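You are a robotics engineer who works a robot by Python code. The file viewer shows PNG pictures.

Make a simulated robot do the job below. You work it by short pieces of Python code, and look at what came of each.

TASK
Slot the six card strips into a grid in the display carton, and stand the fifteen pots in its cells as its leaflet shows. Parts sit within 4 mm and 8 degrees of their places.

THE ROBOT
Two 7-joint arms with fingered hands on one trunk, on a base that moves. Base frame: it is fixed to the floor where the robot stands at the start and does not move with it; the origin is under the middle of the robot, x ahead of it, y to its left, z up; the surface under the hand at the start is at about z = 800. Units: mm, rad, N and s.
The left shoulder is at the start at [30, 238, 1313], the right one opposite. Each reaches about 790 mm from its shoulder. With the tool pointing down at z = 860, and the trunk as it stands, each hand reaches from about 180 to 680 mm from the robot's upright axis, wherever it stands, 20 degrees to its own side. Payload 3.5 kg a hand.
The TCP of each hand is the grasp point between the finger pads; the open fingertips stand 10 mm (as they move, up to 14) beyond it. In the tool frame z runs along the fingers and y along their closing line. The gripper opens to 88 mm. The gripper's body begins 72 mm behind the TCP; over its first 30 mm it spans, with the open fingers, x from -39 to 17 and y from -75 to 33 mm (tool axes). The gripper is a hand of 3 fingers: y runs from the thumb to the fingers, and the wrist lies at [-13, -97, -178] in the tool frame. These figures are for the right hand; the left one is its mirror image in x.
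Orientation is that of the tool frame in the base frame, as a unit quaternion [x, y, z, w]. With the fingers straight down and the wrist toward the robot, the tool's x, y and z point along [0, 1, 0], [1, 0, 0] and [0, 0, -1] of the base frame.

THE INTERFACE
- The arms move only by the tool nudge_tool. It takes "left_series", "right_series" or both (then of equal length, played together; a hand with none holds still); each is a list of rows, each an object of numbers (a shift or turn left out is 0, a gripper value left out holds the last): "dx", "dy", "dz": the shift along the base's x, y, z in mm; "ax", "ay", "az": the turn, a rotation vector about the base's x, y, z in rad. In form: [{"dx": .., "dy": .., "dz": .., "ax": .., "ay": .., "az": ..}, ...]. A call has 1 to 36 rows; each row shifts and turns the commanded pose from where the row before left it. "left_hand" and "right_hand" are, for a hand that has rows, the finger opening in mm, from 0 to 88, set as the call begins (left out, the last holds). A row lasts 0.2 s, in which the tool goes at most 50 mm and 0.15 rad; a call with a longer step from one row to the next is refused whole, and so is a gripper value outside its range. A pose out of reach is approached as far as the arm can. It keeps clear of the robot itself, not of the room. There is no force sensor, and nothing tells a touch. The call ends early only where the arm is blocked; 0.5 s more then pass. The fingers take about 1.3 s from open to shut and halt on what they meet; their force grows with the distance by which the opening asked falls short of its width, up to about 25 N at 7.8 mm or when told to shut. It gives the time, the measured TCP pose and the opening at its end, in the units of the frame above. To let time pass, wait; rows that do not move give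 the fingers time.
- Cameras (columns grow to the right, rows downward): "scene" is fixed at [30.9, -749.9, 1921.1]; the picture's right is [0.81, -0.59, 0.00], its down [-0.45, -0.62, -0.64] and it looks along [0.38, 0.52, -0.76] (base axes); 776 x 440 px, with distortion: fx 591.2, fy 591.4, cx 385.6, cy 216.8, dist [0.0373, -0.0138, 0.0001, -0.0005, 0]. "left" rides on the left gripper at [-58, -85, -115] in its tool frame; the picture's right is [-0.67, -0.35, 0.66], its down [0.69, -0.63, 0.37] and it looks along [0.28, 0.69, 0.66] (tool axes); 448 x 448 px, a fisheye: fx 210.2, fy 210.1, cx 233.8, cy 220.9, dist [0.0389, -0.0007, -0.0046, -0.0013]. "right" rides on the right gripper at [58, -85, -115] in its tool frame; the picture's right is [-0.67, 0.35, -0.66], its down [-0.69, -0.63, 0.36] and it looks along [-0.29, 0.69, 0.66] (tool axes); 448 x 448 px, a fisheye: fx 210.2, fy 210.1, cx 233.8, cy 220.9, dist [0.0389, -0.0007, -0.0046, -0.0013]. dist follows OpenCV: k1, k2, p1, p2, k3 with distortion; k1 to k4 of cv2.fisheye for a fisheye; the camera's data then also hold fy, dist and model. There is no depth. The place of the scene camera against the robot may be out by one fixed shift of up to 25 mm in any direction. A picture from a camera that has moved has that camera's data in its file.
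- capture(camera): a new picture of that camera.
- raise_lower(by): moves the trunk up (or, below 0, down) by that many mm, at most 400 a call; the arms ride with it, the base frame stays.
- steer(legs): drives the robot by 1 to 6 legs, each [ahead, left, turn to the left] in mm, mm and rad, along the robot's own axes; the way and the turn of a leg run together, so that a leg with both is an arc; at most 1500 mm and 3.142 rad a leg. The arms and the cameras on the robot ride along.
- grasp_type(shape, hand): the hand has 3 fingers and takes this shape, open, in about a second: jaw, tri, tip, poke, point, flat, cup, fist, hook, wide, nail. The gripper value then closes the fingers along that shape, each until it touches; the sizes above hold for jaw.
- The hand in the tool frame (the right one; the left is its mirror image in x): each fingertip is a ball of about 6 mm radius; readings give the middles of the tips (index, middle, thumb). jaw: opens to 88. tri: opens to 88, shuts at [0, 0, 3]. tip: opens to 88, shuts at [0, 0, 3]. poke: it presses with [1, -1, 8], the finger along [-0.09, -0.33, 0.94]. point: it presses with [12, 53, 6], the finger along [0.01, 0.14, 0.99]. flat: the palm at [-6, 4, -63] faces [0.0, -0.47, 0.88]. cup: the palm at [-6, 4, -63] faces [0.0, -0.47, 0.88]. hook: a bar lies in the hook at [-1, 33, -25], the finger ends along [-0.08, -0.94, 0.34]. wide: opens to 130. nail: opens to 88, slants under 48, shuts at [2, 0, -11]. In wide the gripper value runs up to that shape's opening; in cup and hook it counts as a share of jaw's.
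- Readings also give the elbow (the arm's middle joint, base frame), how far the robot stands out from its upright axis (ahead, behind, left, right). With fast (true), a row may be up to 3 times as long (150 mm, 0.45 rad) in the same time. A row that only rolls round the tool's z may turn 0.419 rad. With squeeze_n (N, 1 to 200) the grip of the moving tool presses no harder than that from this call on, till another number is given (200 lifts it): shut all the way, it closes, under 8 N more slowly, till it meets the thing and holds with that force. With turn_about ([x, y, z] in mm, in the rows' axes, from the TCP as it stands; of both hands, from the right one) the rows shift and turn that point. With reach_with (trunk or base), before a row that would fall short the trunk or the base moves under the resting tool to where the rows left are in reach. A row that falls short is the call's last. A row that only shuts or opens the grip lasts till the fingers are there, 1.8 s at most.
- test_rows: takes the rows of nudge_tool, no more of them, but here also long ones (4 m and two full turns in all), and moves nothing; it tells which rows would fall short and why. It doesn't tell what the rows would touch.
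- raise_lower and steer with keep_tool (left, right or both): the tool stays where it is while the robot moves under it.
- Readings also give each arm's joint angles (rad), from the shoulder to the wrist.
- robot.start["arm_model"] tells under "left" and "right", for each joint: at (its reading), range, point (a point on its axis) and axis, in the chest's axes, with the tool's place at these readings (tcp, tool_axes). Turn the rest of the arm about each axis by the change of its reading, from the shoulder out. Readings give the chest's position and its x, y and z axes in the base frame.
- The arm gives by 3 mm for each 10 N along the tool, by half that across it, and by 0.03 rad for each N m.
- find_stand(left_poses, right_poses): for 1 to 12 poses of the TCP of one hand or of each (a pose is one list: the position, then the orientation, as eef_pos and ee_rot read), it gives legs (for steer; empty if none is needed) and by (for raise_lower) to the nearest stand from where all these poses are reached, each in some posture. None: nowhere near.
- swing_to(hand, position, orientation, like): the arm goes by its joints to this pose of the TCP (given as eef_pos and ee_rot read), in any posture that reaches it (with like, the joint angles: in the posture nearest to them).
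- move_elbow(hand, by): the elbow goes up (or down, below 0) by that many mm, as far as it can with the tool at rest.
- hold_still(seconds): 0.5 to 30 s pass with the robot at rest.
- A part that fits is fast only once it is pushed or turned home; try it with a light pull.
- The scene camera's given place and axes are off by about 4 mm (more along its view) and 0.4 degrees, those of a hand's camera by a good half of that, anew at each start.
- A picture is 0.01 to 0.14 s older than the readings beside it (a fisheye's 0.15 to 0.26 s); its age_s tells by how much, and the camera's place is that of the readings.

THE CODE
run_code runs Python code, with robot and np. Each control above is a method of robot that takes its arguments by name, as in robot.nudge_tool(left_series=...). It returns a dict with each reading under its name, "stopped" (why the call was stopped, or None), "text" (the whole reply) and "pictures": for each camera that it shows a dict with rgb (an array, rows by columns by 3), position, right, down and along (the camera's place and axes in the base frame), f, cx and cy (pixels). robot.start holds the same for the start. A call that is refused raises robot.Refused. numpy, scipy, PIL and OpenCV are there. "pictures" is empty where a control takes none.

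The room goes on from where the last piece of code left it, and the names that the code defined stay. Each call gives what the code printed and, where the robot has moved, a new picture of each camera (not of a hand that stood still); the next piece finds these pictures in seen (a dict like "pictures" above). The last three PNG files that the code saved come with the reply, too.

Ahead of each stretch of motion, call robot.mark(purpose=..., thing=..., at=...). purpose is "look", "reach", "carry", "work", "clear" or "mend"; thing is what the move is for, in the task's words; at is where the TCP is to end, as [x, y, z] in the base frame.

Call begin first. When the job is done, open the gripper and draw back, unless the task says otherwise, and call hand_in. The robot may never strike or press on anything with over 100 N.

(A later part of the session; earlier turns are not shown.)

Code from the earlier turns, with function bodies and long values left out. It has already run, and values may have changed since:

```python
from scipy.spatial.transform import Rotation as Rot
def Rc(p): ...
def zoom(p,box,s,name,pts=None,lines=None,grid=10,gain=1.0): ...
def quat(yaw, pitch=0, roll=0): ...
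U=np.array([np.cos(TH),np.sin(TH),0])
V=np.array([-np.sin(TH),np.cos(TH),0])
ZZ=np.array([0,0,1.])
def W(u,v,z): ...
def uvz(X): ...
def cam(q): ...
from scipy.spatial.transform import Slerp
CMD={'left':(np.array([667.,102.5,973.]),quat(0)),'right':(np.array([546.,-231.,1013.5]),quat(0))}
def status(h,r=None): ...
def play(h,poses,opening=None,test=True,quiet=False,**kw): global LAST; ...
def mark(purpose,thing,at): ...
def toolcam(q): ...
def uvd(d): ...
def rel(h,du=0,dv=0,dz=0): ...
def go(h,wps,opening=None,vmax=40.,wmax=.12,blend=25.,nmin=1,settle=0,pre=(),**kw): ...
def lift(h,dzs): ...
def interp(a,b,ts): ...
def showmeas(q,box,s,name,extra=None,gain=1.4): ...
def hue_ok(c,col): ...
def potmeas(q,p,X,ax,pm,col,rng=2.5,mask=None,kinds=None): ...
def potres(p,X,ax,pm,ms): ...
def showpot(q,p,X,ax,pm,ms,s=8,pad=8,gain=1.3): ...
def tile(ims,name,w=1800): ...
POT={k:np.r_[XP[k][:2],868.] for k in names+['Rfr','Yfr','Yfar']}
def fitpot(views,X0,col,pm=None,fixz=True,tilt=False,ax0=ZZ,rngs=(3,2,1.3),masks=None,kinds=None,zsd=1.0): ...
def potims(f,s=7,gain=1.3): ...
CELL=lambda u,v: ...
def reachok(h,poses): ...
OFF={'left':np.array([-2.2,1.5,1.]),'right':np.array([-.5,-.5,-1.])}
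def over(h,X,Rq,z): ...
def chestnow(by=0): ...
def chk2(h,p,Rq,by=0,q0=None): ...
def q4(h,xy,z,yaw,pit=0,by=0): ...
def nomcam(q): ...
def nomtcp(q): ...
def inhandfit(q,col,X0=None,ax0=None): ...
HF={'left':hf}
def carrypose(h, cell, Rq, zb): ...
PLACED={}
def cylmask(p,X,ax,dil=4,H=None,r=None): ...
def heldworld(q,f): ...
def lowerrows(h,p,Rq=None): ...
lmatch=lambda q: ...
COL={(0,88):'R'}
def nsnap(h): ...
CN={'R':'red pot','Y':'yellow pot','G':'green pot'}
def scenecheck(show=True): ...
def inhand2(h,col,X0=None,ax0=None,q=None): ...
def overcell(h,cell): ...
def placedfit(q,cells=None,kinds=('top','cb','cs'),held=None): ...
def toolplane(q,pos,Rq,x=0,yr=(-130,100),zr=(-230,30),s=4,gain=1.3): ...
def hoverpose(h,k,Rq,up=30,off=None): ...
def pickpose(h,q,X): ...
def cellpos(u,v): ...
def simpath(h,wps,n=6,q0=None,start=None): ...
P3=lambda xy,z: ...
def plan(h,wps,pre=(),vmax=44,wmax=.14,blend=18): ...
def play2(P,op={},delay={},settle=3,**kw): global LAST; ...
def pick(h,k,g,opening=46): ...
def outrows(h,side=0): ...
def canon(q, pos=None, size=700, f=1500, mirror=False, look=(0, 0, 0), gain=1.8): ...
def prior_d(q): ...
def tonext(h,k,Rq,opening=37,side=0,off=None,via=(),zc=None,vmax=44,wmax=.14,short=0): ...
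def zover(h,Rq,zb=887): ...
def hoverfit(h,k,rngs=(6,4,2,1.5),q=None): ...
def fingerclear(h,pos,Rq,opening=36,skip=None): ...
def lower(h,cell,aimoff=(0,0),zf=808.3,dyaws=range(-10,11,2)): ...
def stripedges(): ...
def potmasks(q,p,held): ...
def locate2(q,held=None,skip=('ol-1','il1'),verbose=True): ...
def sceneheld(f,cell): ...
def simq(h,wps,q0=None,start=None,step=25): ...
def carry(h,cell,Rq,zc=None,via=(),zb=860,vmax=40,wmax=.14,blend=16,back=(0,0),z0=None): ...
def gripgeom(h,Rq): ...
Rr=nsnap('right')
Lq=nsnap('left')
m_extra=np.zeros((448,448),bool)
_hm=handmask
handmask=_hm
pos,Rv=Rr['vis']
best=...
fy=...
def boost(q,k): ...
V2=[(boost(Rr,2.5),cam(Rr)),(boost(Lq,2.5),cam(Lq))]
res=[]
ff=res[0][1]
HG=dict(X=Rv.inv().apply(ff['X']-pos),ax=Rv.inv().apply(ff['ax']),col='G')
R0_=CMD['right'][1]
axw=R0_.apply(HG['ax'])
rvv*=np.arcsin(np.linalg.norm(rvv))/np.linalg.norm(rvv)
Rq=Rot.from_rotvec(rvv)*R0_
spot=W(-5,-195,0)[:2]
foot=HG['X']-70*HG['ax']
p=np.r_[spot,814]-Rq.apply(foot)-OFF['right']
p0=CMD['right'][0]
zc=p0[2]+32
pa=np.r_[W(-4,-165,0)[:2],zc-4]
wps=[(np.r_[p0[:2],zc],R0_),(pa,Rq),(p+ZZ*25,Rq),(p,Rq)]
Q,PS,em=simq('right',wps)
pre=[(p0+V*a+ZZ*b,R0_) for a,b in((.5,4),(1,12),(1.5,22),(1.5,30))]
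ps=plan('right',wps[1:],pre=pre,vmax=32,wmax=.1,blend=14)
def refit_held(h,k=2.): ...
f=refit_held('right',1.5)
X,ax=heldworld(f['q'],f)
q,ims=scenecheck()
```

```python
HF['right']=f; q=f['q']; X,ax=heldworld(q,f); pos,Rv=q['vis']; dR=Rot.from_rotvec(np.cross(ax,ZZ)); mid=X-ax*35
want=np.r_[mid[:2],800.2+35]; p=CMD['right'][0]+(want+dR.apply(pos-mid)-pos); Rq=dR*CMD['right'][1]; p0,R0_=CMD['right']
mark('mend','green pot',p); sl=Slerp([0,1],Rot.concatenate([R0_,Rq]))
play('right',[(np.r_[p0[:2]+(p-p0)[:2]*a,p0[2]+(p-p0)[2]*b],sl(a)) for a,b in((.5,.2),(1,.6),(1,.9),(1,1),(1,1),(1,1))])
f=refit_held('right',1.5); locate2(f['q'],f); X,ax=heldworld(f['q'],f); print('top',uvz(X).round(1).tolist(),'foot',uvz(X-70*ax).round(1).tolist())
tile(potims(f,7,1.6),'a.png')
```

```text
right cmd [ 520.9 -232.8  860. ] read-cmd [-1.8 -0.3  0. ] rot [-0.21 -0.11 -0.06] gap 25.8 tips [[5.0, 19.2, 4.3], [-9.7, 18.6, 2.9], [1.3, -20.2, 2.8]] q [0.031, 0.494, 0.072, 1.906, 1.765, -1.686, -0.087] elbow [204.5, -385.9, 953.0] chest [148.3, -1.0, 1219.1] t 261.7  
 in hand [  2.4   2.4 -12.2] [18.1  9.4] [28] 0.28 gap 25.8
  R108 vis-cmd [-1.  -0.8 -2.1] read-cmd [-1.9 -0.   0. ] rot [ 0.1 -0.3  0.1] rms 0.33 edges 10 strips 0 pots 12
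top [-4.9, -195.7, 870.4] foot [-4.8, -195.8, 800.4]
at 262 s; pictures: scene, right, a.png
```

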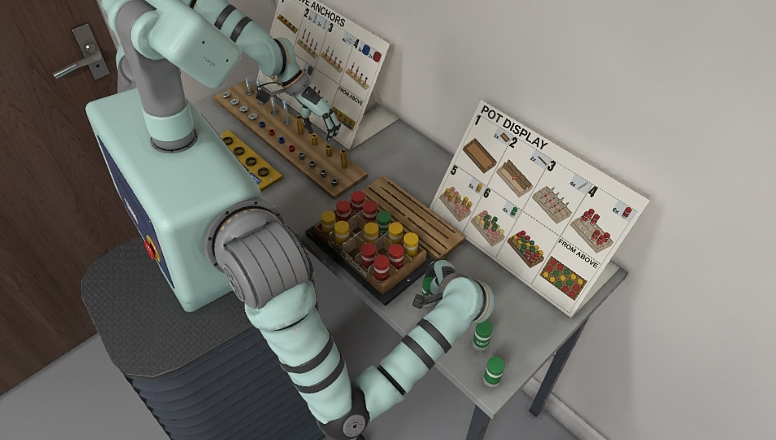

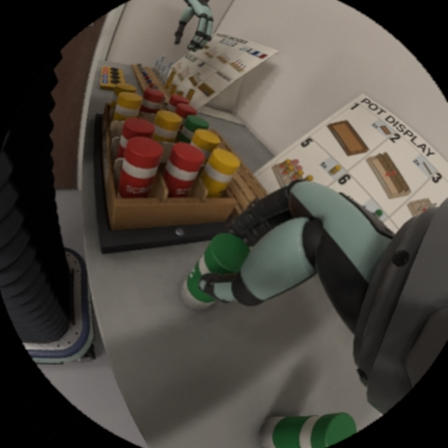

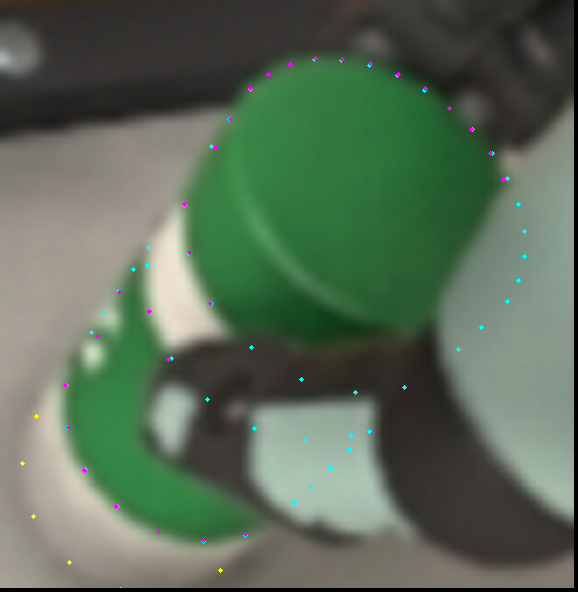

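```python
POT['G1']=np.r_[X[:2],871.]; RqR=quat(50); pR=hoverpose('right','G1',RqR,up=0,off=np.array([-1,-.6,-2.1]))
PR=[CMD['right']]*2+interp(CMD['right'],(pR,RqR),[.2,.5,.8,1])
PLACED[(0,0)]=W(1.9,-5.,878.7); POT['Yc']=PLACED.pop((0,0))
RqL=quat(-82); pL=hoverpose('left','Yc',RqL,off=np.array([-3,2.4,1.2]))
PL=plan('left',[(pL+ZZ*22+V*20,RqL),(pL,RqL)],vmax=42)
mark('mend','yellow pot',pL-ZZ*30)
play2({'left':PL,'right':PR},{'left':44,'right':50})
qr=nsnap('right'); g=fitpot([(qr,nomcam(qr))],POT['G1'],'G',fixz=False,zsd=.3,rngs=(5,3,2,1.5)); g['q']=qr
pos,Rv=nomtcp(qr); print('green in tool',Rv.inv().apply(g['X']-pos).round(1),g['n'],g['rms'],'trim',(pickpose('right',qr,g['X'])-CMD['right'][0]).round(1))
ql=nsnap('left'); yc=POT.pop('Yc'); locate2(ql,dict(X=np.array([2.3,-.8,25.]),ax=np.array([0,0,-1.]))); POT['Yc']=yc
gl=fitpot([(ql,cam(ql))],POT['Yc'],'Y',fixz=False,zsd=.3,rngs=(4,2,1.5),kinds=('top','cb','cs','l1')); print('yellow',uvz(gl['X']).round(1).tolist(),gl['n'],gl['rms'])
tile(potims(g,7,1.6)+potims(gl,7,1.8)+[showmeas(ql,(170,90,448,420),3,None,gain=1.8)],'a.png')
```

```text
left cmd [502.4 -48.2 902.5] read-cmd [-3.1  4.3  1.5] rot [0.34 0.02 0.49] gap 42.5 tips [[-4.8, 27.9, 3.7], [9.1, 27.9, 3.4], [0.3, -28.0, 3.0]] q [1.386, 0.642, -1.613, 1.967, 1.23, -0.737, 0.572] elbow [491.8, 321.1, 1180.9] chest [148.5, -0.6, 1220.9] t 264.8  
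right cmd [ 520.7 -232.4  869.1] read-cmd [-0.9  0.7  0.2] rot [ 0.07 -0.15 -0.13] gap 50.8 tips [[4.8, 31.2, 4.3], [-9.1, 30.8, 3.4], [-0.3, -30.8, 2.5]] q [0.019, 0.485, -0.024, 2.138, 1.4, -1.735, 0.021] elbow [200.0, -380.3, 951.9] chest [148.5, -0.6, 1220.9] t 264.8  
green in tool [-1.9  0.2 -3.8] [33] 0.3543075770061145 trim [-0.2  0.4 -0.3]
  L110 vis-cmd [-2.5  4.  -0.6] read-cmd [-2.4  4.7  1.5] rot [-0.3 -0.4  0.5] rms 0.59 edges 11 strips 3 pots 9
yellow [2.2, -4.1, 878.6] [24] 0.2586129422441176
at 265 s; pictures: scene, right, left, a.png
```

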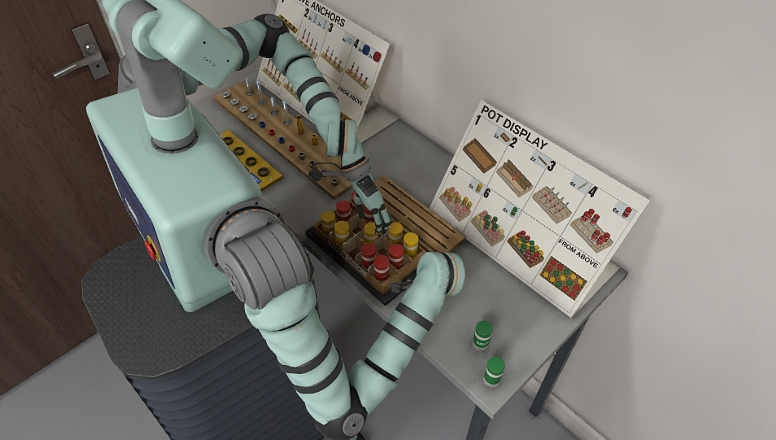

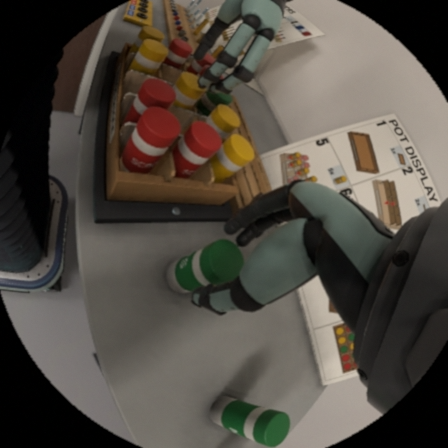

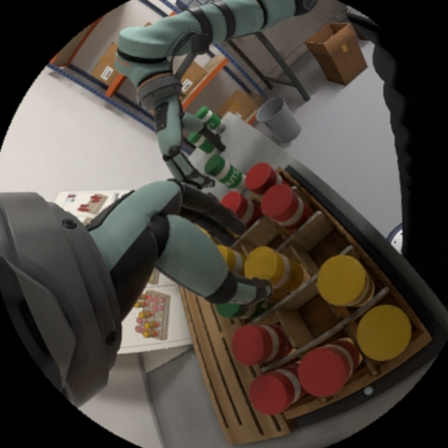

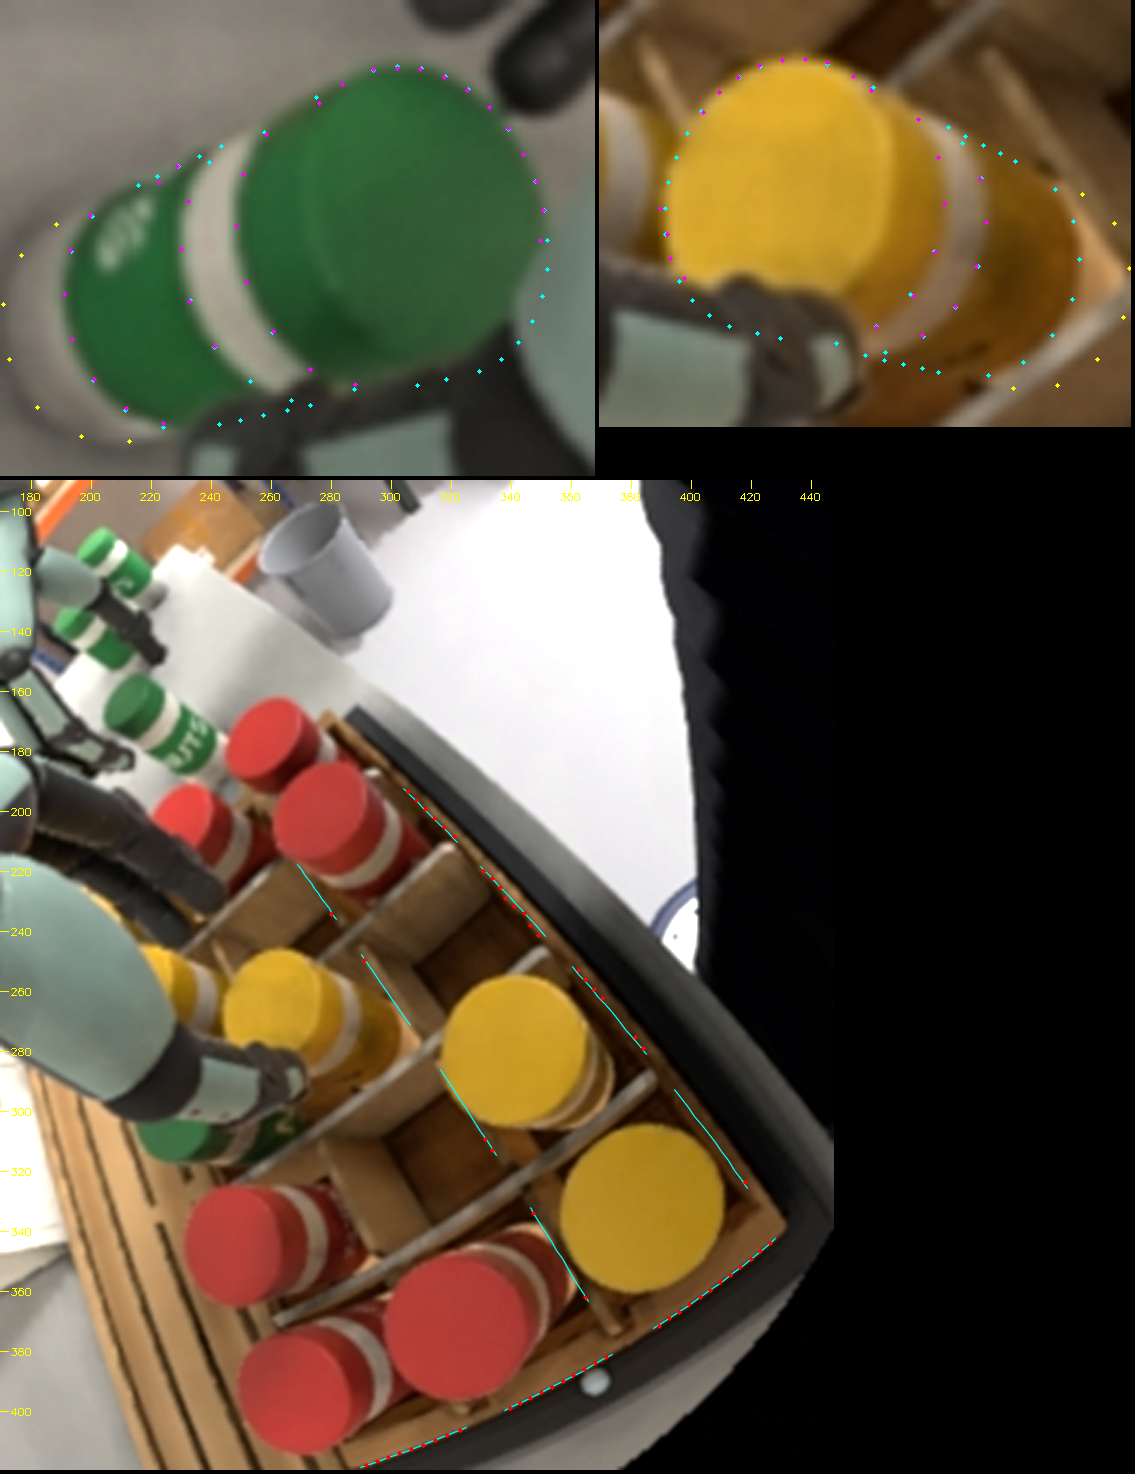

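```python
pos,Rv=ql['vis']; T,ax=gripgeom('left',Rv); Xy=W(2.1,-4.4,878.7); p=CMD['left'][0]+(Xy-Rv.apply(T)-pos)-ZZ*.7; p0,Rq=CMD['left']
mark('mend','yellow pot',p)
play('left',[(np.r_[p0[:2]+(p-p0)[:2]*a,p0[2]+(p-p0)[2]*b],Rq) for a,b in((.8,.25),(1,.72),(1,1))],quiet=True)
LAST=robot.nudge_tool(left_series=[{}],right_series=[{}],left_hand=0,right_hand=0,squeeze_n=8); status('left'); status('right')
POT.pop('G1'); POT.pop('Yc')
fr=inhand2('right','G',*gripgeom('right',CMD['right'][1])); HF['right']=fr
fl=inhand2('left','Y',T,ax); HF['left']=fl; locate2(fl['q'],fl); X,a=heldworld(fl['q'],fl); print('yellow top',uvz(X).round(1).tolist(),'foot',uvz(X-70*a).round(1).tolist())
assert 22<fl['q']['gap']<34
d=np.array([0.,0.])-(np.array([2.1,-4.4])*.6+uvz(X)[:2]*.4); print(d)
p0=CMD['left'][0]; dd=U*d[0]+V*d[1]
mark('mend','yellow pot',p0+dd)
play('left',[(p0+dd*a+ZZ*z,Rq) for a,z in((0,3),(.5,4),(1,3.5),(1,1),(1,-.5),(1,-.5),(1,-.5))])
fl=overcell('left',(0,0)); fs=sceneheld(fl,(0,0))
tile(potims(fr,7,1.6)+potims(fl,7,1.8)+potims(fs),'a.png')
```

```text
left cmd [502.5 -48.9 873.5] read-cmd [-2.6  2.7  0.8] rot [0.34 0.02 0.49] gap 25.7 tips [[-6.1, 17.3, 4.6], [9.3, 18.4, 3.0], [0.4, -22.4, 2.7]] q [1.323, 0.607, -1.63, 1.908, 1.171, -0.709, 0.546] elbow [486.0, 317.4, 1160.4] chest [148.6, -0.8, 1220.9] t 267.5  
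right cmd [ 520.7 -232.4  869.1] read-cmd [-2.9  2.  -0.6] rot [ 0.07 -0.15 -0.13] gap 25.7 tips [[4.9, 18.8, 3.2], [-11.0, 19.3, 3.1], [0.3, -20.5, 3.4]] q [0.019, 0.485, -0.024, 2.136, 1.398, -1.733, 0.017] elbow [200.0, -380.3, 951.9] chest [148.6, -0.8, 1220.9] t 267.5  
 in hand [-2.6  0.  -4.2] tilt [-1.4  0.5] [30] rms 0.25 gap 25.7
 in hand [ 2.1 -1.6 -5.2] tilt [ 0.3 -1.9] [24] rms 0.29 gap 25.7
  L112 vis-cmd [-1.9  2.4  0.1] read-cmd [-2.2  3.   0.8] rot [ 0.7 -0.4  0.8] rms 0.75 edges 10 strips 2 pots 9
yellow top [2.5, -5.3, 878.9] foot [2.6, -6.7, 808.9]
[-2.25010993  4.76464081]
left cmd [499.6 -44.5 873. ] read-cmd [-3.2  3.1  1.6] rot [0.34 0.02 0.49] gap 25.6 tips [[-4.6, 17.1, 3.2], [9.7, 17.6, 3.5], [0.4, -22.4, 2.7]] q [1.316, 0.625, -1.628, 1.932, 1.157, -0.716, 0.557] elbow [485.7, 323.7, 1160.9] chest [148.7, -0.7, 1220.9] t 269.0  
 in hand [ 2.4 -1.4 -5.6] tilt [-2.5 -2.1] [22] rms 0.28 gap 25.6
  L113 vis-cmd [-2.4  3.7  0.6] read-cmd [-2.8  3.5  1.6] rot [ 0.3 -0.3  0.6] rms 0.81 edges 12 strips 0 pots 9
 top [-0.1, 0.6, 879.2] foot [3.4, -1.6, 809.3]
  scene: mid [ 1.2 -0.5] [21] 0.31
at 269 s; pictures: scene, right, left, a.png
```

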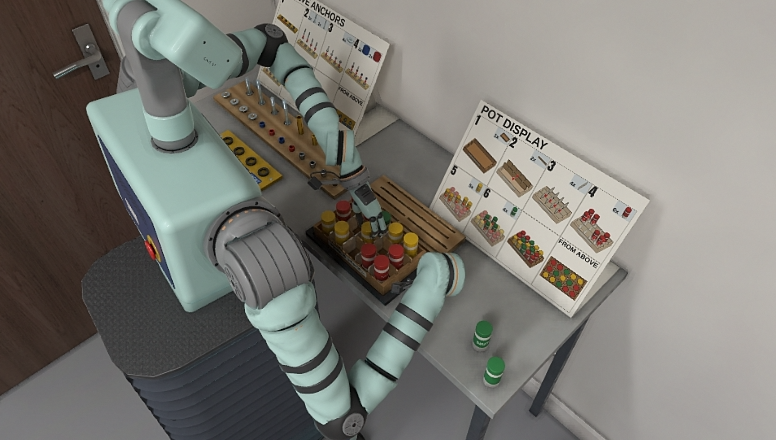

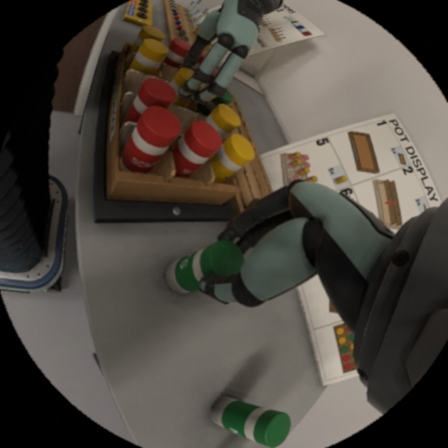

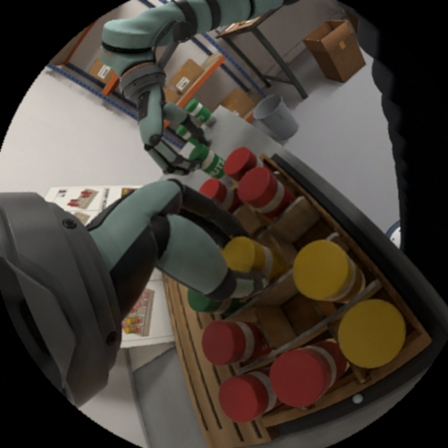

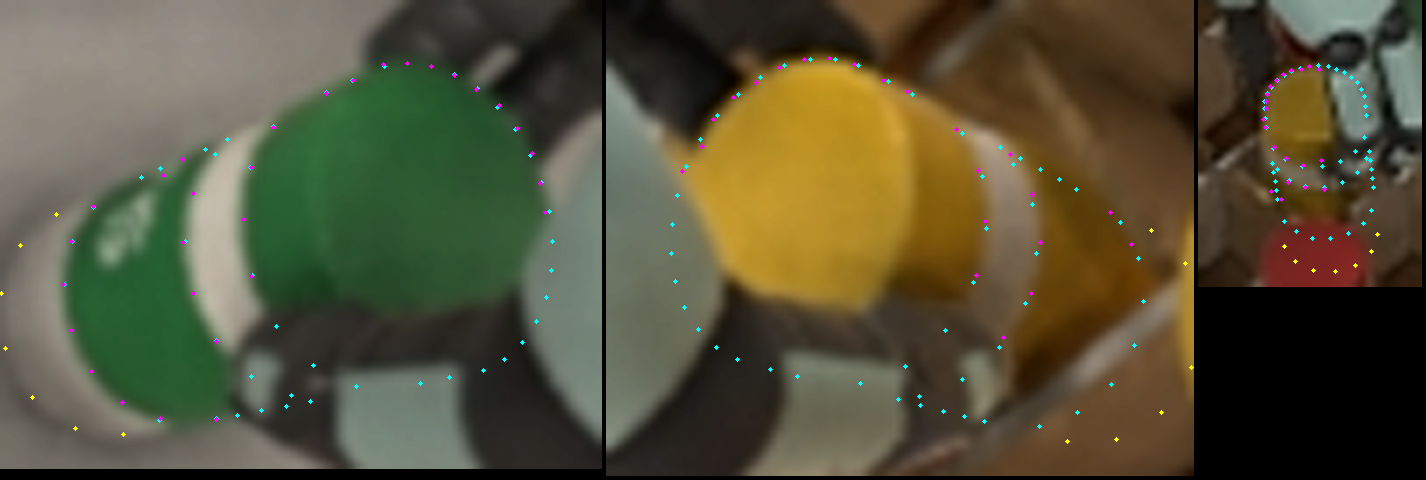

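```python
PLACED[(0,0)]=W(.5,0,878.7)
pk=np.array([525,190,965.]); Rk=quat(-72)
mark('clear','yellow pot',pk)
ps=plan('left',[(rel('left',dv=10,dz=55),CMD['left'][1]),(pk,Rk)],pre=outrows('left',0))
play('left',ps+[ps[-1]]*2,44)
q,ims=scenecheck()
Lp=nsnap('left'); locate2(Lp); o=placedfit(Lp)
```

```text
left cmd [525. 190. 965.] read-cmd [-1.8  2.1  3.5] rot [-0.04  0.23  0.19] gap 41.9 tips [[-5.5, 27.2, 3.4], [9.3, 27.5, 3.2], [-0.7, -28.7, 3.4]] q [1.417, 1.463, -1.681, 2.217, 1.859, -0.571, -0.239] elbow [356.0, 495.2, 1279.0] chest [146.7, -0.2, 1219.8] t 273.6  
(0, 88) R [1.8 1.5] [26] 0.27; (44, 44) R [2.3 1.2] [26] 0.28; (44, 88) R [ 3.5 -0.3] [25] 0.22; (-44, -44) R [3.1 0.3] [26] 0.16; (0, -88) R [1.2 0.6] [26] 0.20; (-44, -88) R [1.6 1.5] [26] 0.26; (44, -88) Y [3.6 1.1] [26] 0.15; (-44, 88) Y [0.2 1.4] [28] 0.31; (-44, 44) Y [2.7 1.2] [26] 0.19; (44, -44) Y [-0.1  1.5] [27] 0.21; (44, 0) G [3.7 0.3] [28] 0.22; (0, 0) Y [-1.3  1.1] [26] 0.26; 
  L114 vis-cmd [-2.2  3.5  2.3] read-cmd [-1.5  2.3  3.5] rot [0.1 0.2 0.1] rms 0.32 edges 3 strips 0 pots 9
(0, 88) R [1.3, 1.1] [28] 0.24; (44, 44) R [1.0, 0.5] [23] 0.15; (44, 88) R [2.3, -0.6] [21] 0.18; (-44, -44) R [2.2, -0.3] [20] 0.19; (0, -88) R [-0.8, 0.3] [28] 0.39; (-44, -88) R [0.5, 2.5] [22] 0.24; (44, -88) Y [1.7, 1.8] [22] 0.31; (-44, 88) Y [-1.1, 0.5] [22] 0.18; (-44, 44) Y [1.6, 0.1] [24] 0.21; (44, -44) Y [-2.3, 1.4] [16] 0.23; (44, 0) G [1.8, 0.1] [23] 0.30; (0, 0) Y [-2.6, -0.3] [28] 0.19;
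at 274 s; pictures: scene, left
```

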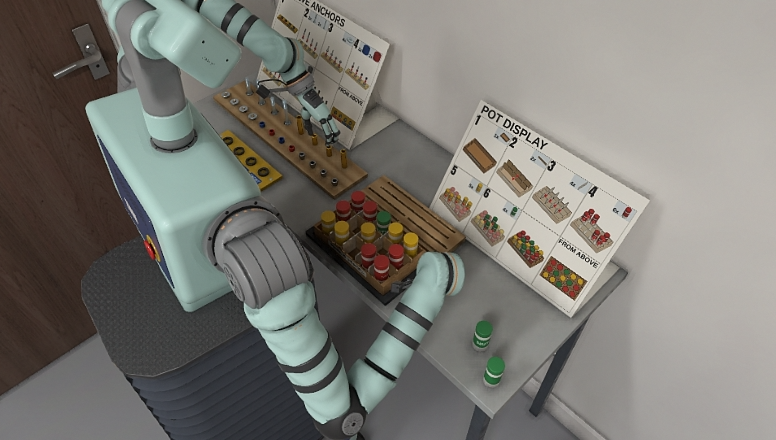

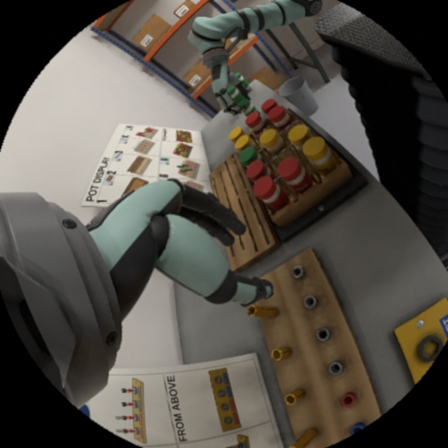

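```python
PLACED[(0,0)]=W(-2.7,0,878.7); PLACED[(44,0)]=W(45.9,-.3,878.7); PLACED[(44,-44)]=W(42.1,-43.4,878.7)
def inhand2(h,col,X0=None,ax0=None,q=None):
    q=q or nsnap(h); f=inhandfit(boost(q,1.6),col,X0,ax0); f['q']=q; f['col']=col
    print(' in hand',f['X'].round(1),'tilt',np.degrees(f['ax'][:2]).round(1),f['n'],'rms %.2f'%f['rms'],'gap',q['gap']); return f
def carry_level(h,cell,Rq,zb=889,vmax=40):
    p=carrypose(h,cell,Rq,zb); p0,R0_=CMD[h]; d=(p-p0)[:2]; d/=np.linalg.norm(d)
    mark('carry',CN[HF[h]['col']],carrypose(h,cell,Rq,809))
    go(h,[(np.r_[p0[:2]+d*6,p[2]+3],R0_),(p,Rq)],settle=3,wmax=.14,vmax=vmax,blend=16,pre=lift(h,[6]))
    return overcell(h,cell)
def lowerrows(h,p,Rq=None):
    p0,R0_=CMD[h]; Rq=Rq or R0_; sl=Slerp([0,1],Rot.concatenate([R0_,Rq]))
    return [(np.r_[p0[:2]+(p-p0)[:2]*a,p0[2]+(p-p0)[2]*b],sl(c)) for a,b,c in((.7,.04,.45),(1,.16,.9),(1,.36,1),(1,.6,1),(1,.8,1),(1,.91,1),(1,.97,1),(1,1,1))]
OFF['right']=np.array([-2.2,3.,-1.9]); Rq=quat(50)
f=carry_level('right',(0,44),Rq)
placedfit(f['q'],held=f)
Lq=nsnap('left'); Lq['d']=Lp['d']+np.r_[Rc(Lq)@(Lp['position']-Lq['position']),Rot.from_matrix(Rc(Lq)@Rc(Lp).T).as_rotvec()]
X,ax=heldworld(f['q'],f); fl=fitpot([(boost(Lq,1.6),cam(Lq))],X,'G',fixz=False,zsd=.7,tilt=True,ax0=ax,rngs=(4,2,1.5)); print('left cam top',uvz(fl['X']).round(1).tolist(),'foot',uvz(fl['X']-70*fl['ax']).round(1).tolist(),fl['n'])
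tile([showmeas(f['q'],(40,160,300,448),3,None,gain=1.6)]+potims(f,7,1.6)+potims(fl,7,1.6),'a.png')
```

```text
right cmd [494.6   1.6 956.7] read-cmd [-2.  -1.7  1.8] rot [ 0.07 -0.15 -0.13] gap 26.0 tips [[4.9, 17.5, 2.9], [-9.5, 18.2, 3.0], [1.5, -21.0, 2.6]] q [0.487, 0.25, -0.656, 2.269, 1.164, -2.101, 0.944] elbow [337.1, -285.0, 959.3] chest [147.3, 1.0, 1219.6] t 277.0  
 in hand [-2.  -0.9 -4.7] tilt [-1. -0.] [28] rms 0.25 gap 26.0
  R115 vis-cmd [-1.5 -0.4 -2.5] read-cmd [-2.2 -1.4  1.8] rot [ 0.  -0.4  0.2] rms 0.54 edges 9 strips 3 pots 11
 top [0.6, -4.7, 958.9] foot [0.3, -3.8, 888.9]
(0, 88) R [0.6, 1.1] [26] 0.30; (44, 44) R [0.5, 0.9] [0] 0.00; (44, 88) R [1.9, -1.0] [14] 0.16; (-44, -44) R [2.2, -1.1] [26] 0.26; (0, -88) R [-0.2, 0.0] [27] 0.23; (-44, -88) R [0.5, 0.8] [24] 0.25; (44, -88) Y [2.0, -0.0] [27] 0.34; (-44, 88) Y [-1.2, 0.5] [21] 0.38; (-44, 44) Y [1.7, 0.1] [26] 0.46; (44, -44) Y [-1.8, 0.5] [26] 0.32; (44, 0) G [1.6, 0.1] [8] 0.16; (0, 0) Y [-2.6, -0.2] [23] 0.27; 
left cam top [1.4, 39.1, 958.0] foot [0.4, 41.6, 888.0] [29]
at 277 s; pictures: scene, right, a.png
```

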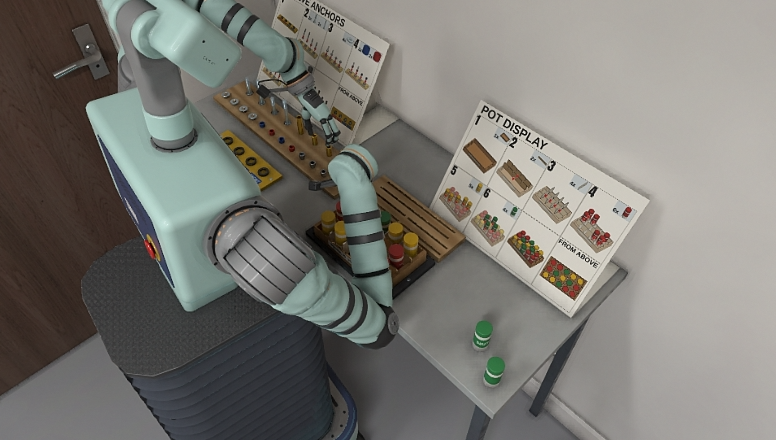

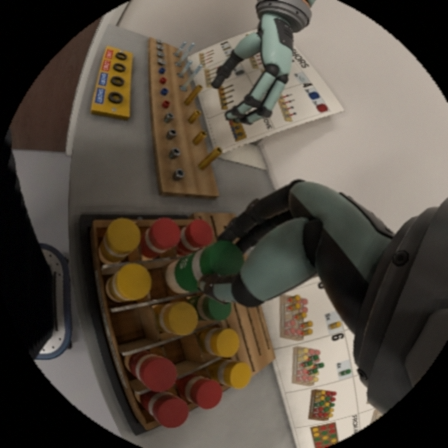

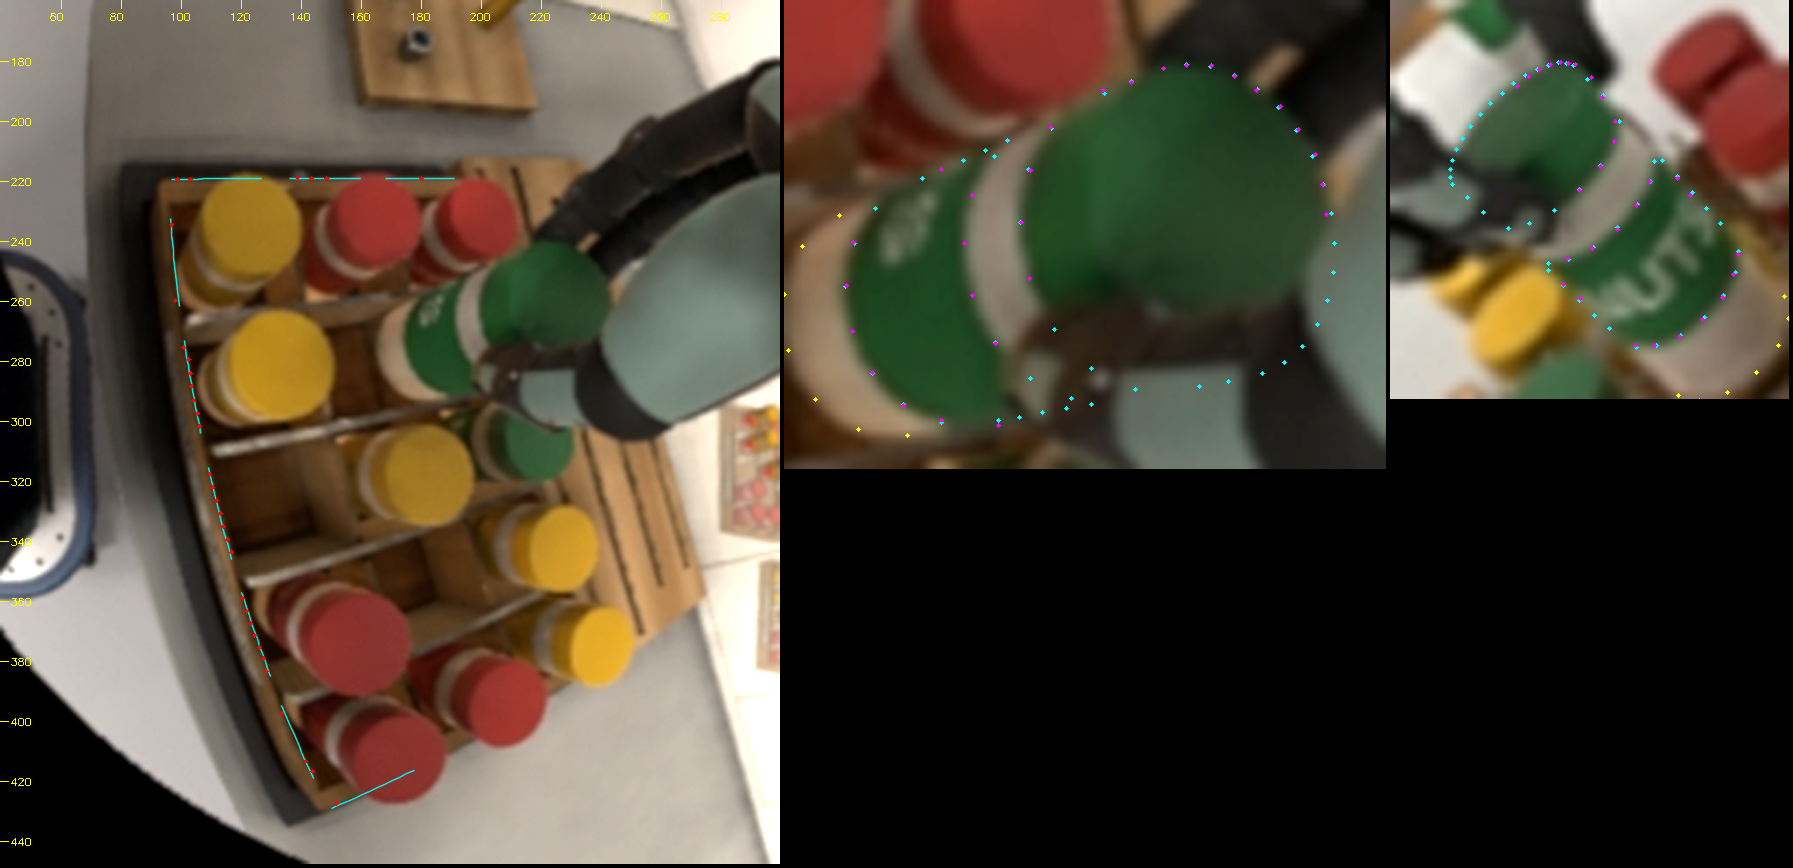

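```python
def lower(h,cell,aimoff=(0,0),zf=808.3,dyaws=range(-12,13,1),final=True):
    f=HF[h]; q=f['q']; X,ax=heldworld(q,f); pos,Rv=q['vis']; rvv=np.cross(ax,ZZ); tilt=np.degrees(np.linalg.norm(rvv))
    dT=Rot.from_rotvec(rvv*(.85 if tilt>1.3 else 0)); mid=X-ax*42
    want=W(*(np.array(cell)+[0,.5*cell[0]/44]+aimoff),zf+28); wf=np.r_[want[:2],808.5+28]
    assert np.linalg.norm((want-mid)[:2])<(3.5 if final else 7) and tilt<7
    def sc(a):
        dR=Rot.from_euler('z',np.radians(a))*dT; return fingerclear(h,wf+dR.apply(pos-mid),dR*Rv)
    a=max(dyaws,key=lambda a:min(sc(a).min(),3.5)-.05*abs(a)); dR=Rot.from_euler('z',np.radians(a))*dT
    p=CMD[h][0]+(want+dR.apply(pos-mid)-pos); Rq=dR*CMD[h][1]; r0=(q['tcp']-CMD[h][0])[2]; p0=CMD[h][0]
    mark('carry',CN[f['col']],p-ZZ*(zf-808.3)); sl=Slerp([0,1],Rot.concatenate([CMD[h][1],Rq]))
    prof=((.8,.08,.6),(1,.28,1),(1,.58,1),(1,.84,1),(1,.96,1),(1,1,1)) if final else ((.7,.12,.4),(1,.45,.8),(1,.85,1),(1,1,1))
    play(h,[(np.r_[p0[:2]+(p-p0)[:2]*a_,p0[2]+(p-p0)[2]*b],sl(c)) for a_,b,c in prof]+[(p,Rq)]*2,quiet=True)
    print(' tilt %.1f dyaw %d clear'%(tilt,a),sc(a).round(1),'shift',uvd(want-mid).round(1),'read-cmd z %.1f -> %.1f'%(r0,LAST[h+'_eef_pos'][2]-p[2]))
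    g=overcell(h,cell)
    if final: PLACED[cell]=W(*g['top'][:2],878.7); COL[cell]=g['col']
    return g
f=lower('right',(0,44),zf=860,final=False,aimoff=(0,-.2))
f=lower('right',(0,44),zf=808.2,dyaws=range(-3,4))
placedfit(f['q'],held=f)
tile([showmeas(f['q'],(40,140,300,448),3,None,gain=1.8)]+potims(f,7,1.8),'a.png')
```

```text
tilt 0.8 dyaw 6 clear [1.9 2.2 7.4] shift [ -0.4   3.9 -28.9] read-cmd z 1.8 -> 0.4
 in hand [-2.1 -0.7 -4.4] tilt [-0.8  0.2] [28] rms 0.16 gap 25.2
  R117 vis-cmd [-1.5 -0.2 -4.3] read-cmd [-1.1  1.4  0.4] rot [-0.2 -0.2  0.2] rms 0.51 edges 9 strips 5 pots 11
 top [0.5, -0.3, 927.8] foot [-0.2, -0.1, 857.9]
 tilt 0.6 dyaw -1 clear [2.  2.  7.6] shift [ -0.1   0.2 -49.7] read-cmd z 0.4 -> -0.7
 in hand [-2.5 -0.5 -4.1] tilt [-2.2 -2.3] [12] rms 0.16 gap 26.0
  R118 vis-cmd [-2.  -1.1 -2.9] read-cmd [-1.7  0.6 -0.7] rot [ 0.3 -0.2  0.6] rms 0.72 edges 7 strips 3 pots 9
 top [0.3, -1.4, 879.3] foot [0.6, 2.8, 809.4]
(0, 88) R [0.4, 1.6] [20] 0.32; (44, 44) R [0.5, 0.9] [0] 0.00; (44, 88) R [1.8, -0.8] [0] 0.00; (-44, -44) R [2.0, -0.4] [23] 0.25; (0, -88) R [-0.3, 1.0] [24] 0.21; (-44, -88) R [0.3, 1.5] [5] 0.10; (44, -88) Y [1.9, 1.2] [25] 0.35; (-44, 88) Y [-1.7, 0.4] [25] 0.31; (-44, 44) Y [1.3, 0.3] [14] 0.25; (44, -44) Y [-1.8, 1.4] [24] 0.26; (44, 0) G [1.7, 0.8] [13] 0.06; (0, 0) Y [-2.8, 0.2] [17] 0.25; (0, 44) G [0.3, -1.4] [0] 0.00;
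at 280 s; pictures: scene, right, a.png
```

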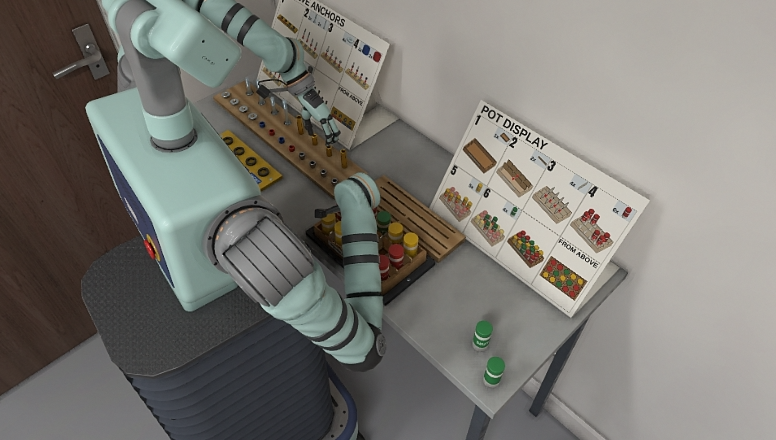

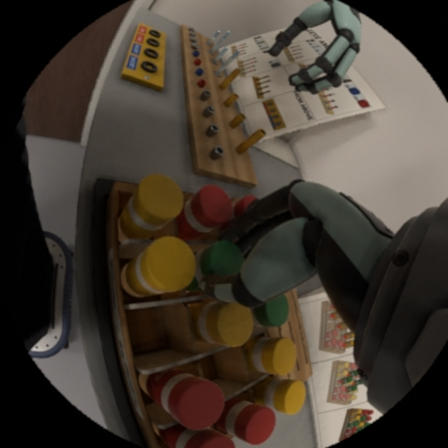

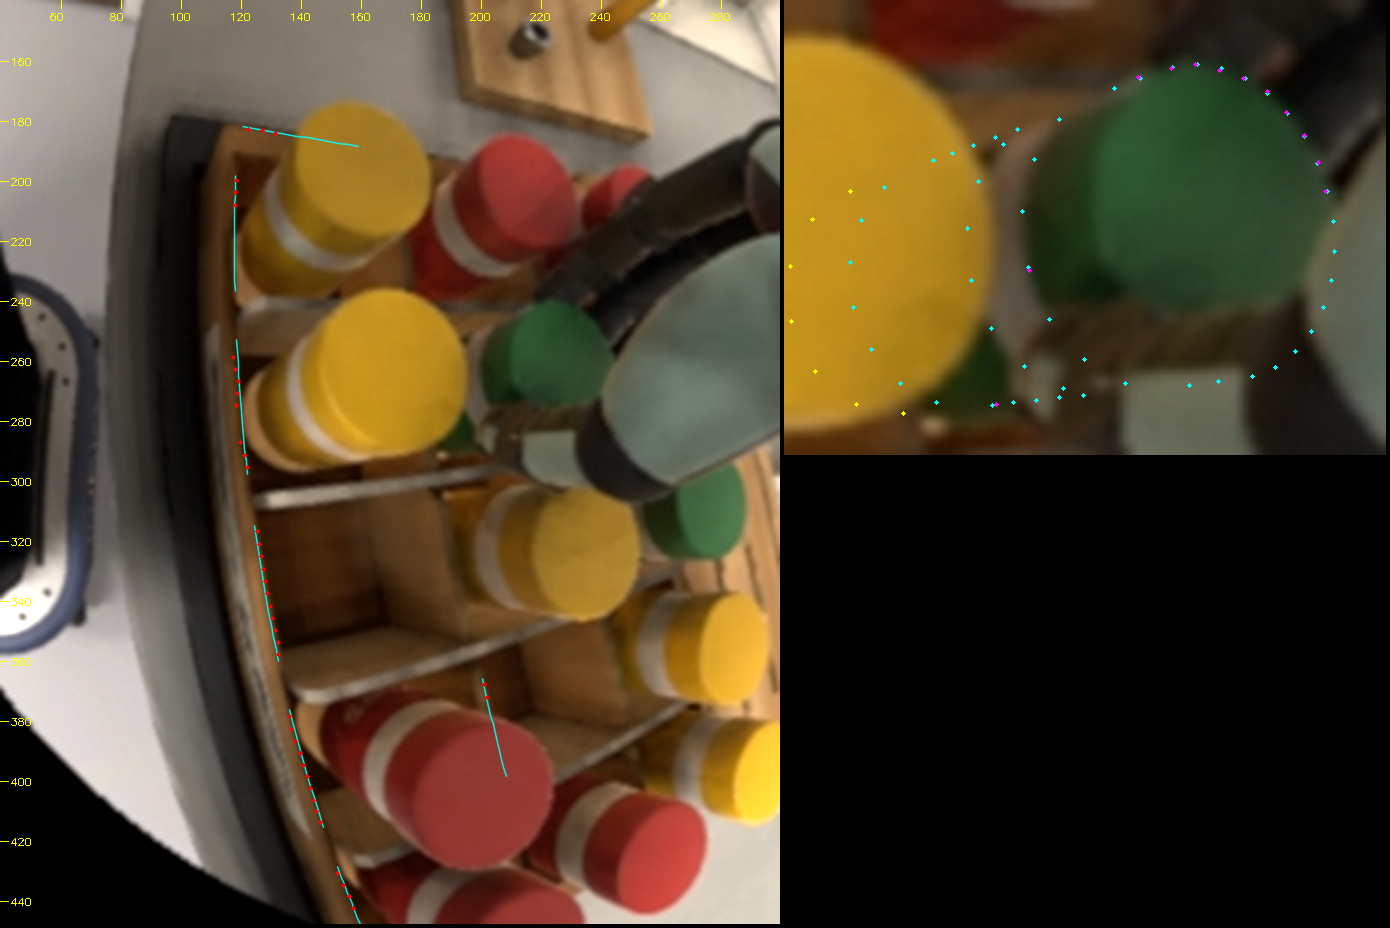

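```python
PLACED[(0,44)]=W(.3,43.2,878.7)
g=tonext('right','G2',quat(50),opening=36,off=np.array([-1,.5,-2.]))
q,ims=scenecheck()
f0=pick('right','G2',g,opening=45)
OFF['right']=np.array([-1.6,.3,-2.5]); Rq=quat(54)
f=carry_level('right',(-44,0),Rq,vmax=42)
tile([showmeas(f['q'],(40,140,300,448),3,None,gain=1.6)]+potims(f,7,1.6)+ims[-1:],'a.png')
```

```text
right cmd [ 541.5 -379.7  899. ] read-cmd [-3.8 -1.2  1.9] rot [ 0.    0.   -0.13] gap 35.2 tips [[5.3, 23.9, 3.7], [-8.3, 24.4, 3.3], [-0.2, -24.9, 3.6]] q [0.01, 0.855, 0.178, 1.861, 1.812, -1.62, -0.265] elbow [204.3, -470.6, 1022.9] chest [147.6, -0.5, 1220.0] t 285.2  
G2 hand [ 541.9 -377.   870.6] d [-0.3  3.6 -0.5] [38] rms 0.31
(0, 88) R [1.9 1.2] [25] 0.32; (44, 44) R [2.3 0.9] [25] 0.34; (44, 88) R [ 3.4 -0.3] [24] 0.19; (-44, -44) R [3.2 0.3] [26] 0.16; (0, -88) R [1.2 0.6] [26] 0.18; (-44, -88) R [1.7 1.5] [26] 0.23; (44, -88) Y [3.6 1.1] [26] 0.17; (-44, 88) Y [0.3 1.2] [27] 0.27; (-44, 44) Y [2.8 1.1] [27] 0.17; (44, -44) Y [-0.1  1.6] [27] 0.21; (44, 0) G [3.8 0.5] [28] 0.24; (0, 0) Y [-1.4  0.7] [28] 0.24; (0, 44) G [0.2 1.2] [27] 0.27; 
 in hand [-2.7 -0.4 -5.4] tilt [-0.4  2.3] [29] rms 0.25 gap 28.3
right cmd [457.1 -43.  956.1] read-cmd [-1.4  1.4  0. ] rot [-0.14 -0.07 -0.25] gap 26.4 tips [[4.5, 17.1, 3.1], [-8.6, 19.0, 3.4], [-0.3, -21.4, 1.6]] q [0.471, 0.508, -0.707, 2.452, 1.244, -1.97, 0.976] elbow [333.8, -356.7, 978.4] chest [147.5, 0.3, 1219.6] t 291.6  
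 in hand [-3.6  0.1 -5. ] tilt [-0.6  2.8] [29] rms 0.37 gap 26.4
  R121 vis-cmd [-1.8  1.4 -3. ] read-cmd [-1.2  1.6  0. ] rot [ 0.1 -0.2 -0.2] rms 0.40 edges 7 strips 0 pots 10
 top [3.0, 1.9, 958.1] foot [0.2, 0.0, 888.2]
at 292 s; pictures: scene, right, a.png
```

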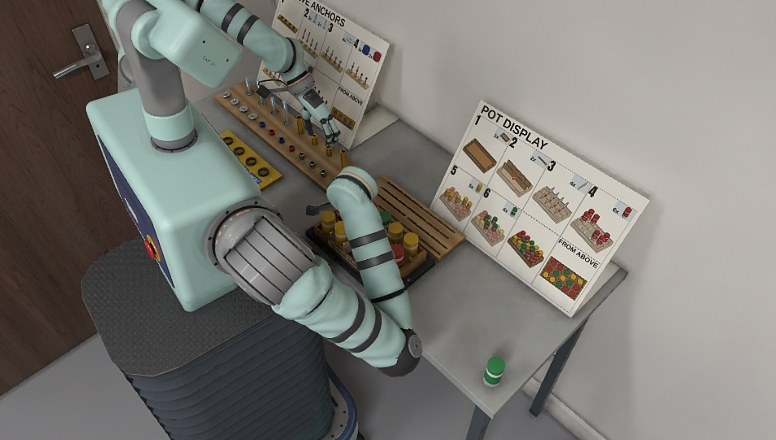

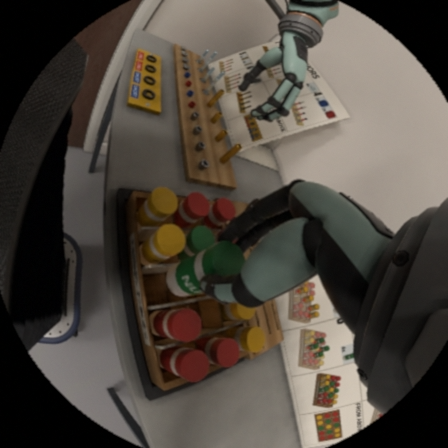

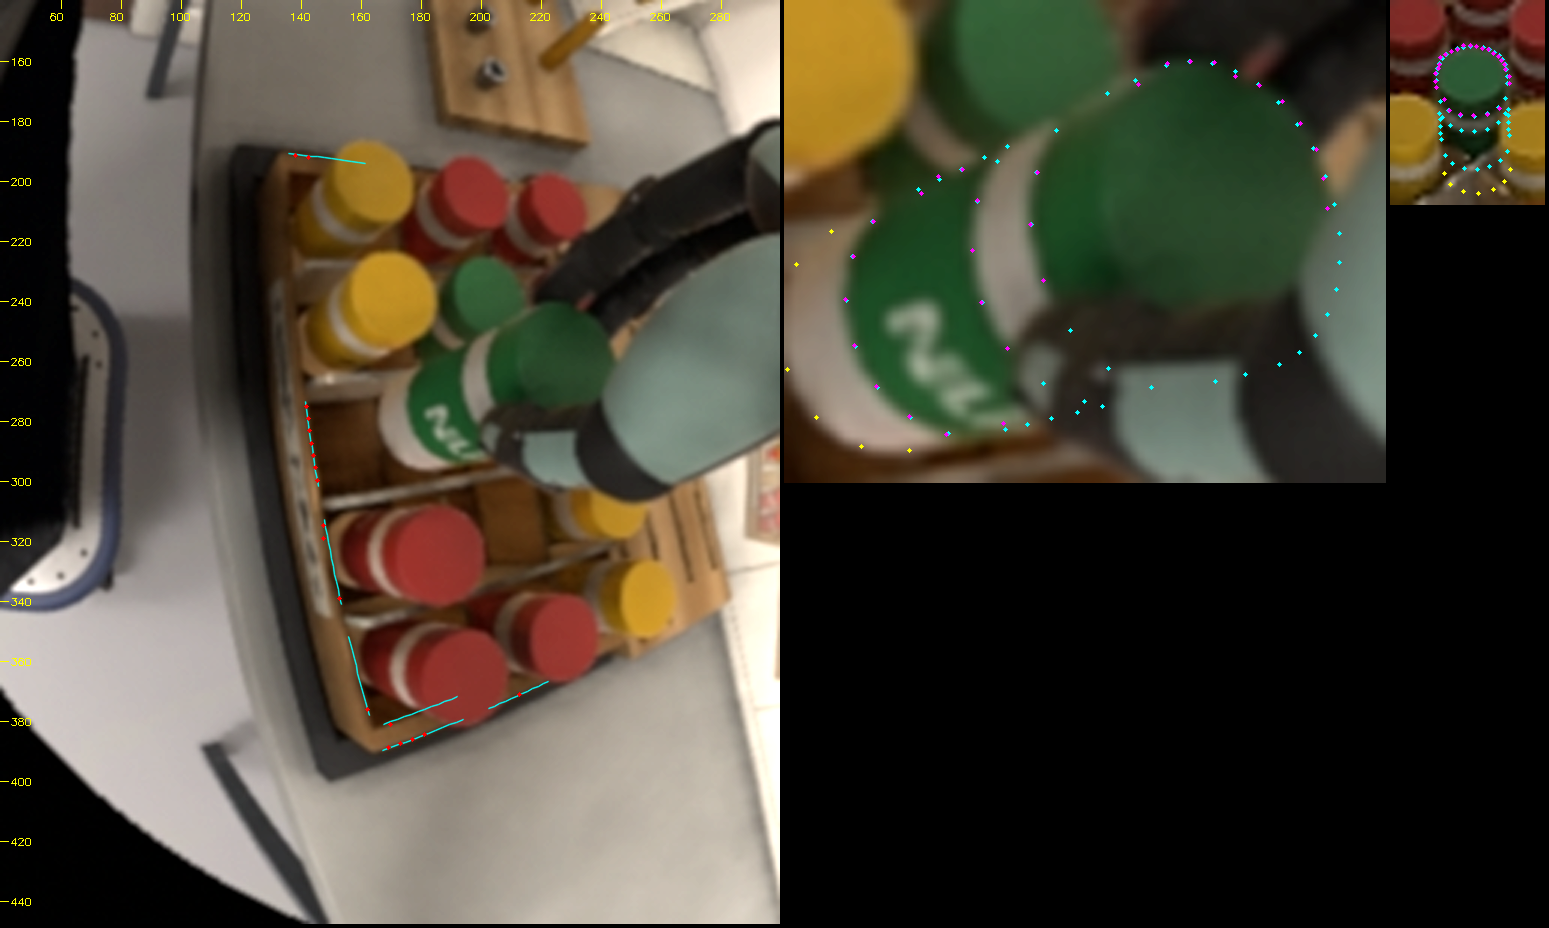

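```python
PLACED[(0,44)]=W(-1.4,44.3,878.7)
f=lower('right',(-44,0),zf=860,final=False,aimoff=(-.2,0))
f=lower('right',(-44,0),zf=808.2,dyaws=range(-3,4),aimoff=(-.2,0))
placedfit(f['q'],held=f)
tile([showmeas(f['q'],(40,120,300,448),3,None,gain=1.8)]+potims(f,7,1.8),'a.png')
```

```text
tilt 2.7 dyaw -1 clear [ 0.6  0.7 14. ] shift [ -1.5  -1.3 -28.2] read-cmd z 0.0 -> -0.3
 in hand [-3.4 -0.9 -5.8] tilt [-0.9  2.1] [29] rms 0.34 gap 26.4
  R122 vis-cmd [-1.4 -0.3 -4.1] read-cmd [-2.6 -0.4 -0.3] rot [-0.2  0.1 -0.1] rms 0.46 edges 7 strips 1 pots 10
 top [-0.4, -2.6, 929.7] foot [-0.7, -2.5, 859.7]
 tilt 0.3 dyaw 0 clear [ 0.6  0.4 13.8] shift [  0.4   2.  -51.5] read-cmd z -0.3 -> 2.1
 in hand [-3.3 -0.7 -5.8] tilt [-0.4  2.1] [26] rms 0.25 gap 26.4
  R123 vis-cmd [-1.4 -0.3 -3.4] read-cmd [-1.6 -0.1  2.1] rot [-0.2  0.  -0.1] rms 0.57 edges 6 strips 0 pots 9
 top [0.1, -0.4, 878.8] foot [0.2, -0.6, 808.8]
(0, 88) R [0.5, 0.1] [20] 0.38; (44, 44) R [0.5, 0.9] [0] 0.00; (44, 88) R [1.7, -1.5] [11] 0.09; (-44, -44) R [2.1, -0.1] [16] 0.23; (0, -88) R [-0.0, 0.7] [25] 0.18; (-44, -88) R [0.5, 1.8] [23] 0.22; (44, -88) Y [1.7, 1.0] [21] 0.18; (-44, 88) Y [-1.4, -0.2] [26] 0.36; (-44, 44) Y [1.7, 0.5] [19] 0.22; (44, -44) Y [-1.7, 1.4] [18] 0.33; (44, 0) G [1.9, -0.3] [0] 0.00; (0, 0) Y [-2.7, 0.0] [0] 0.00; (0, 44) G [-1.2, -0.1] [1] 0.01; (-44, 0) G [0.1, -0.4] [0] 0.00;
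at 295 s; pictures: scene, right, a.png
```

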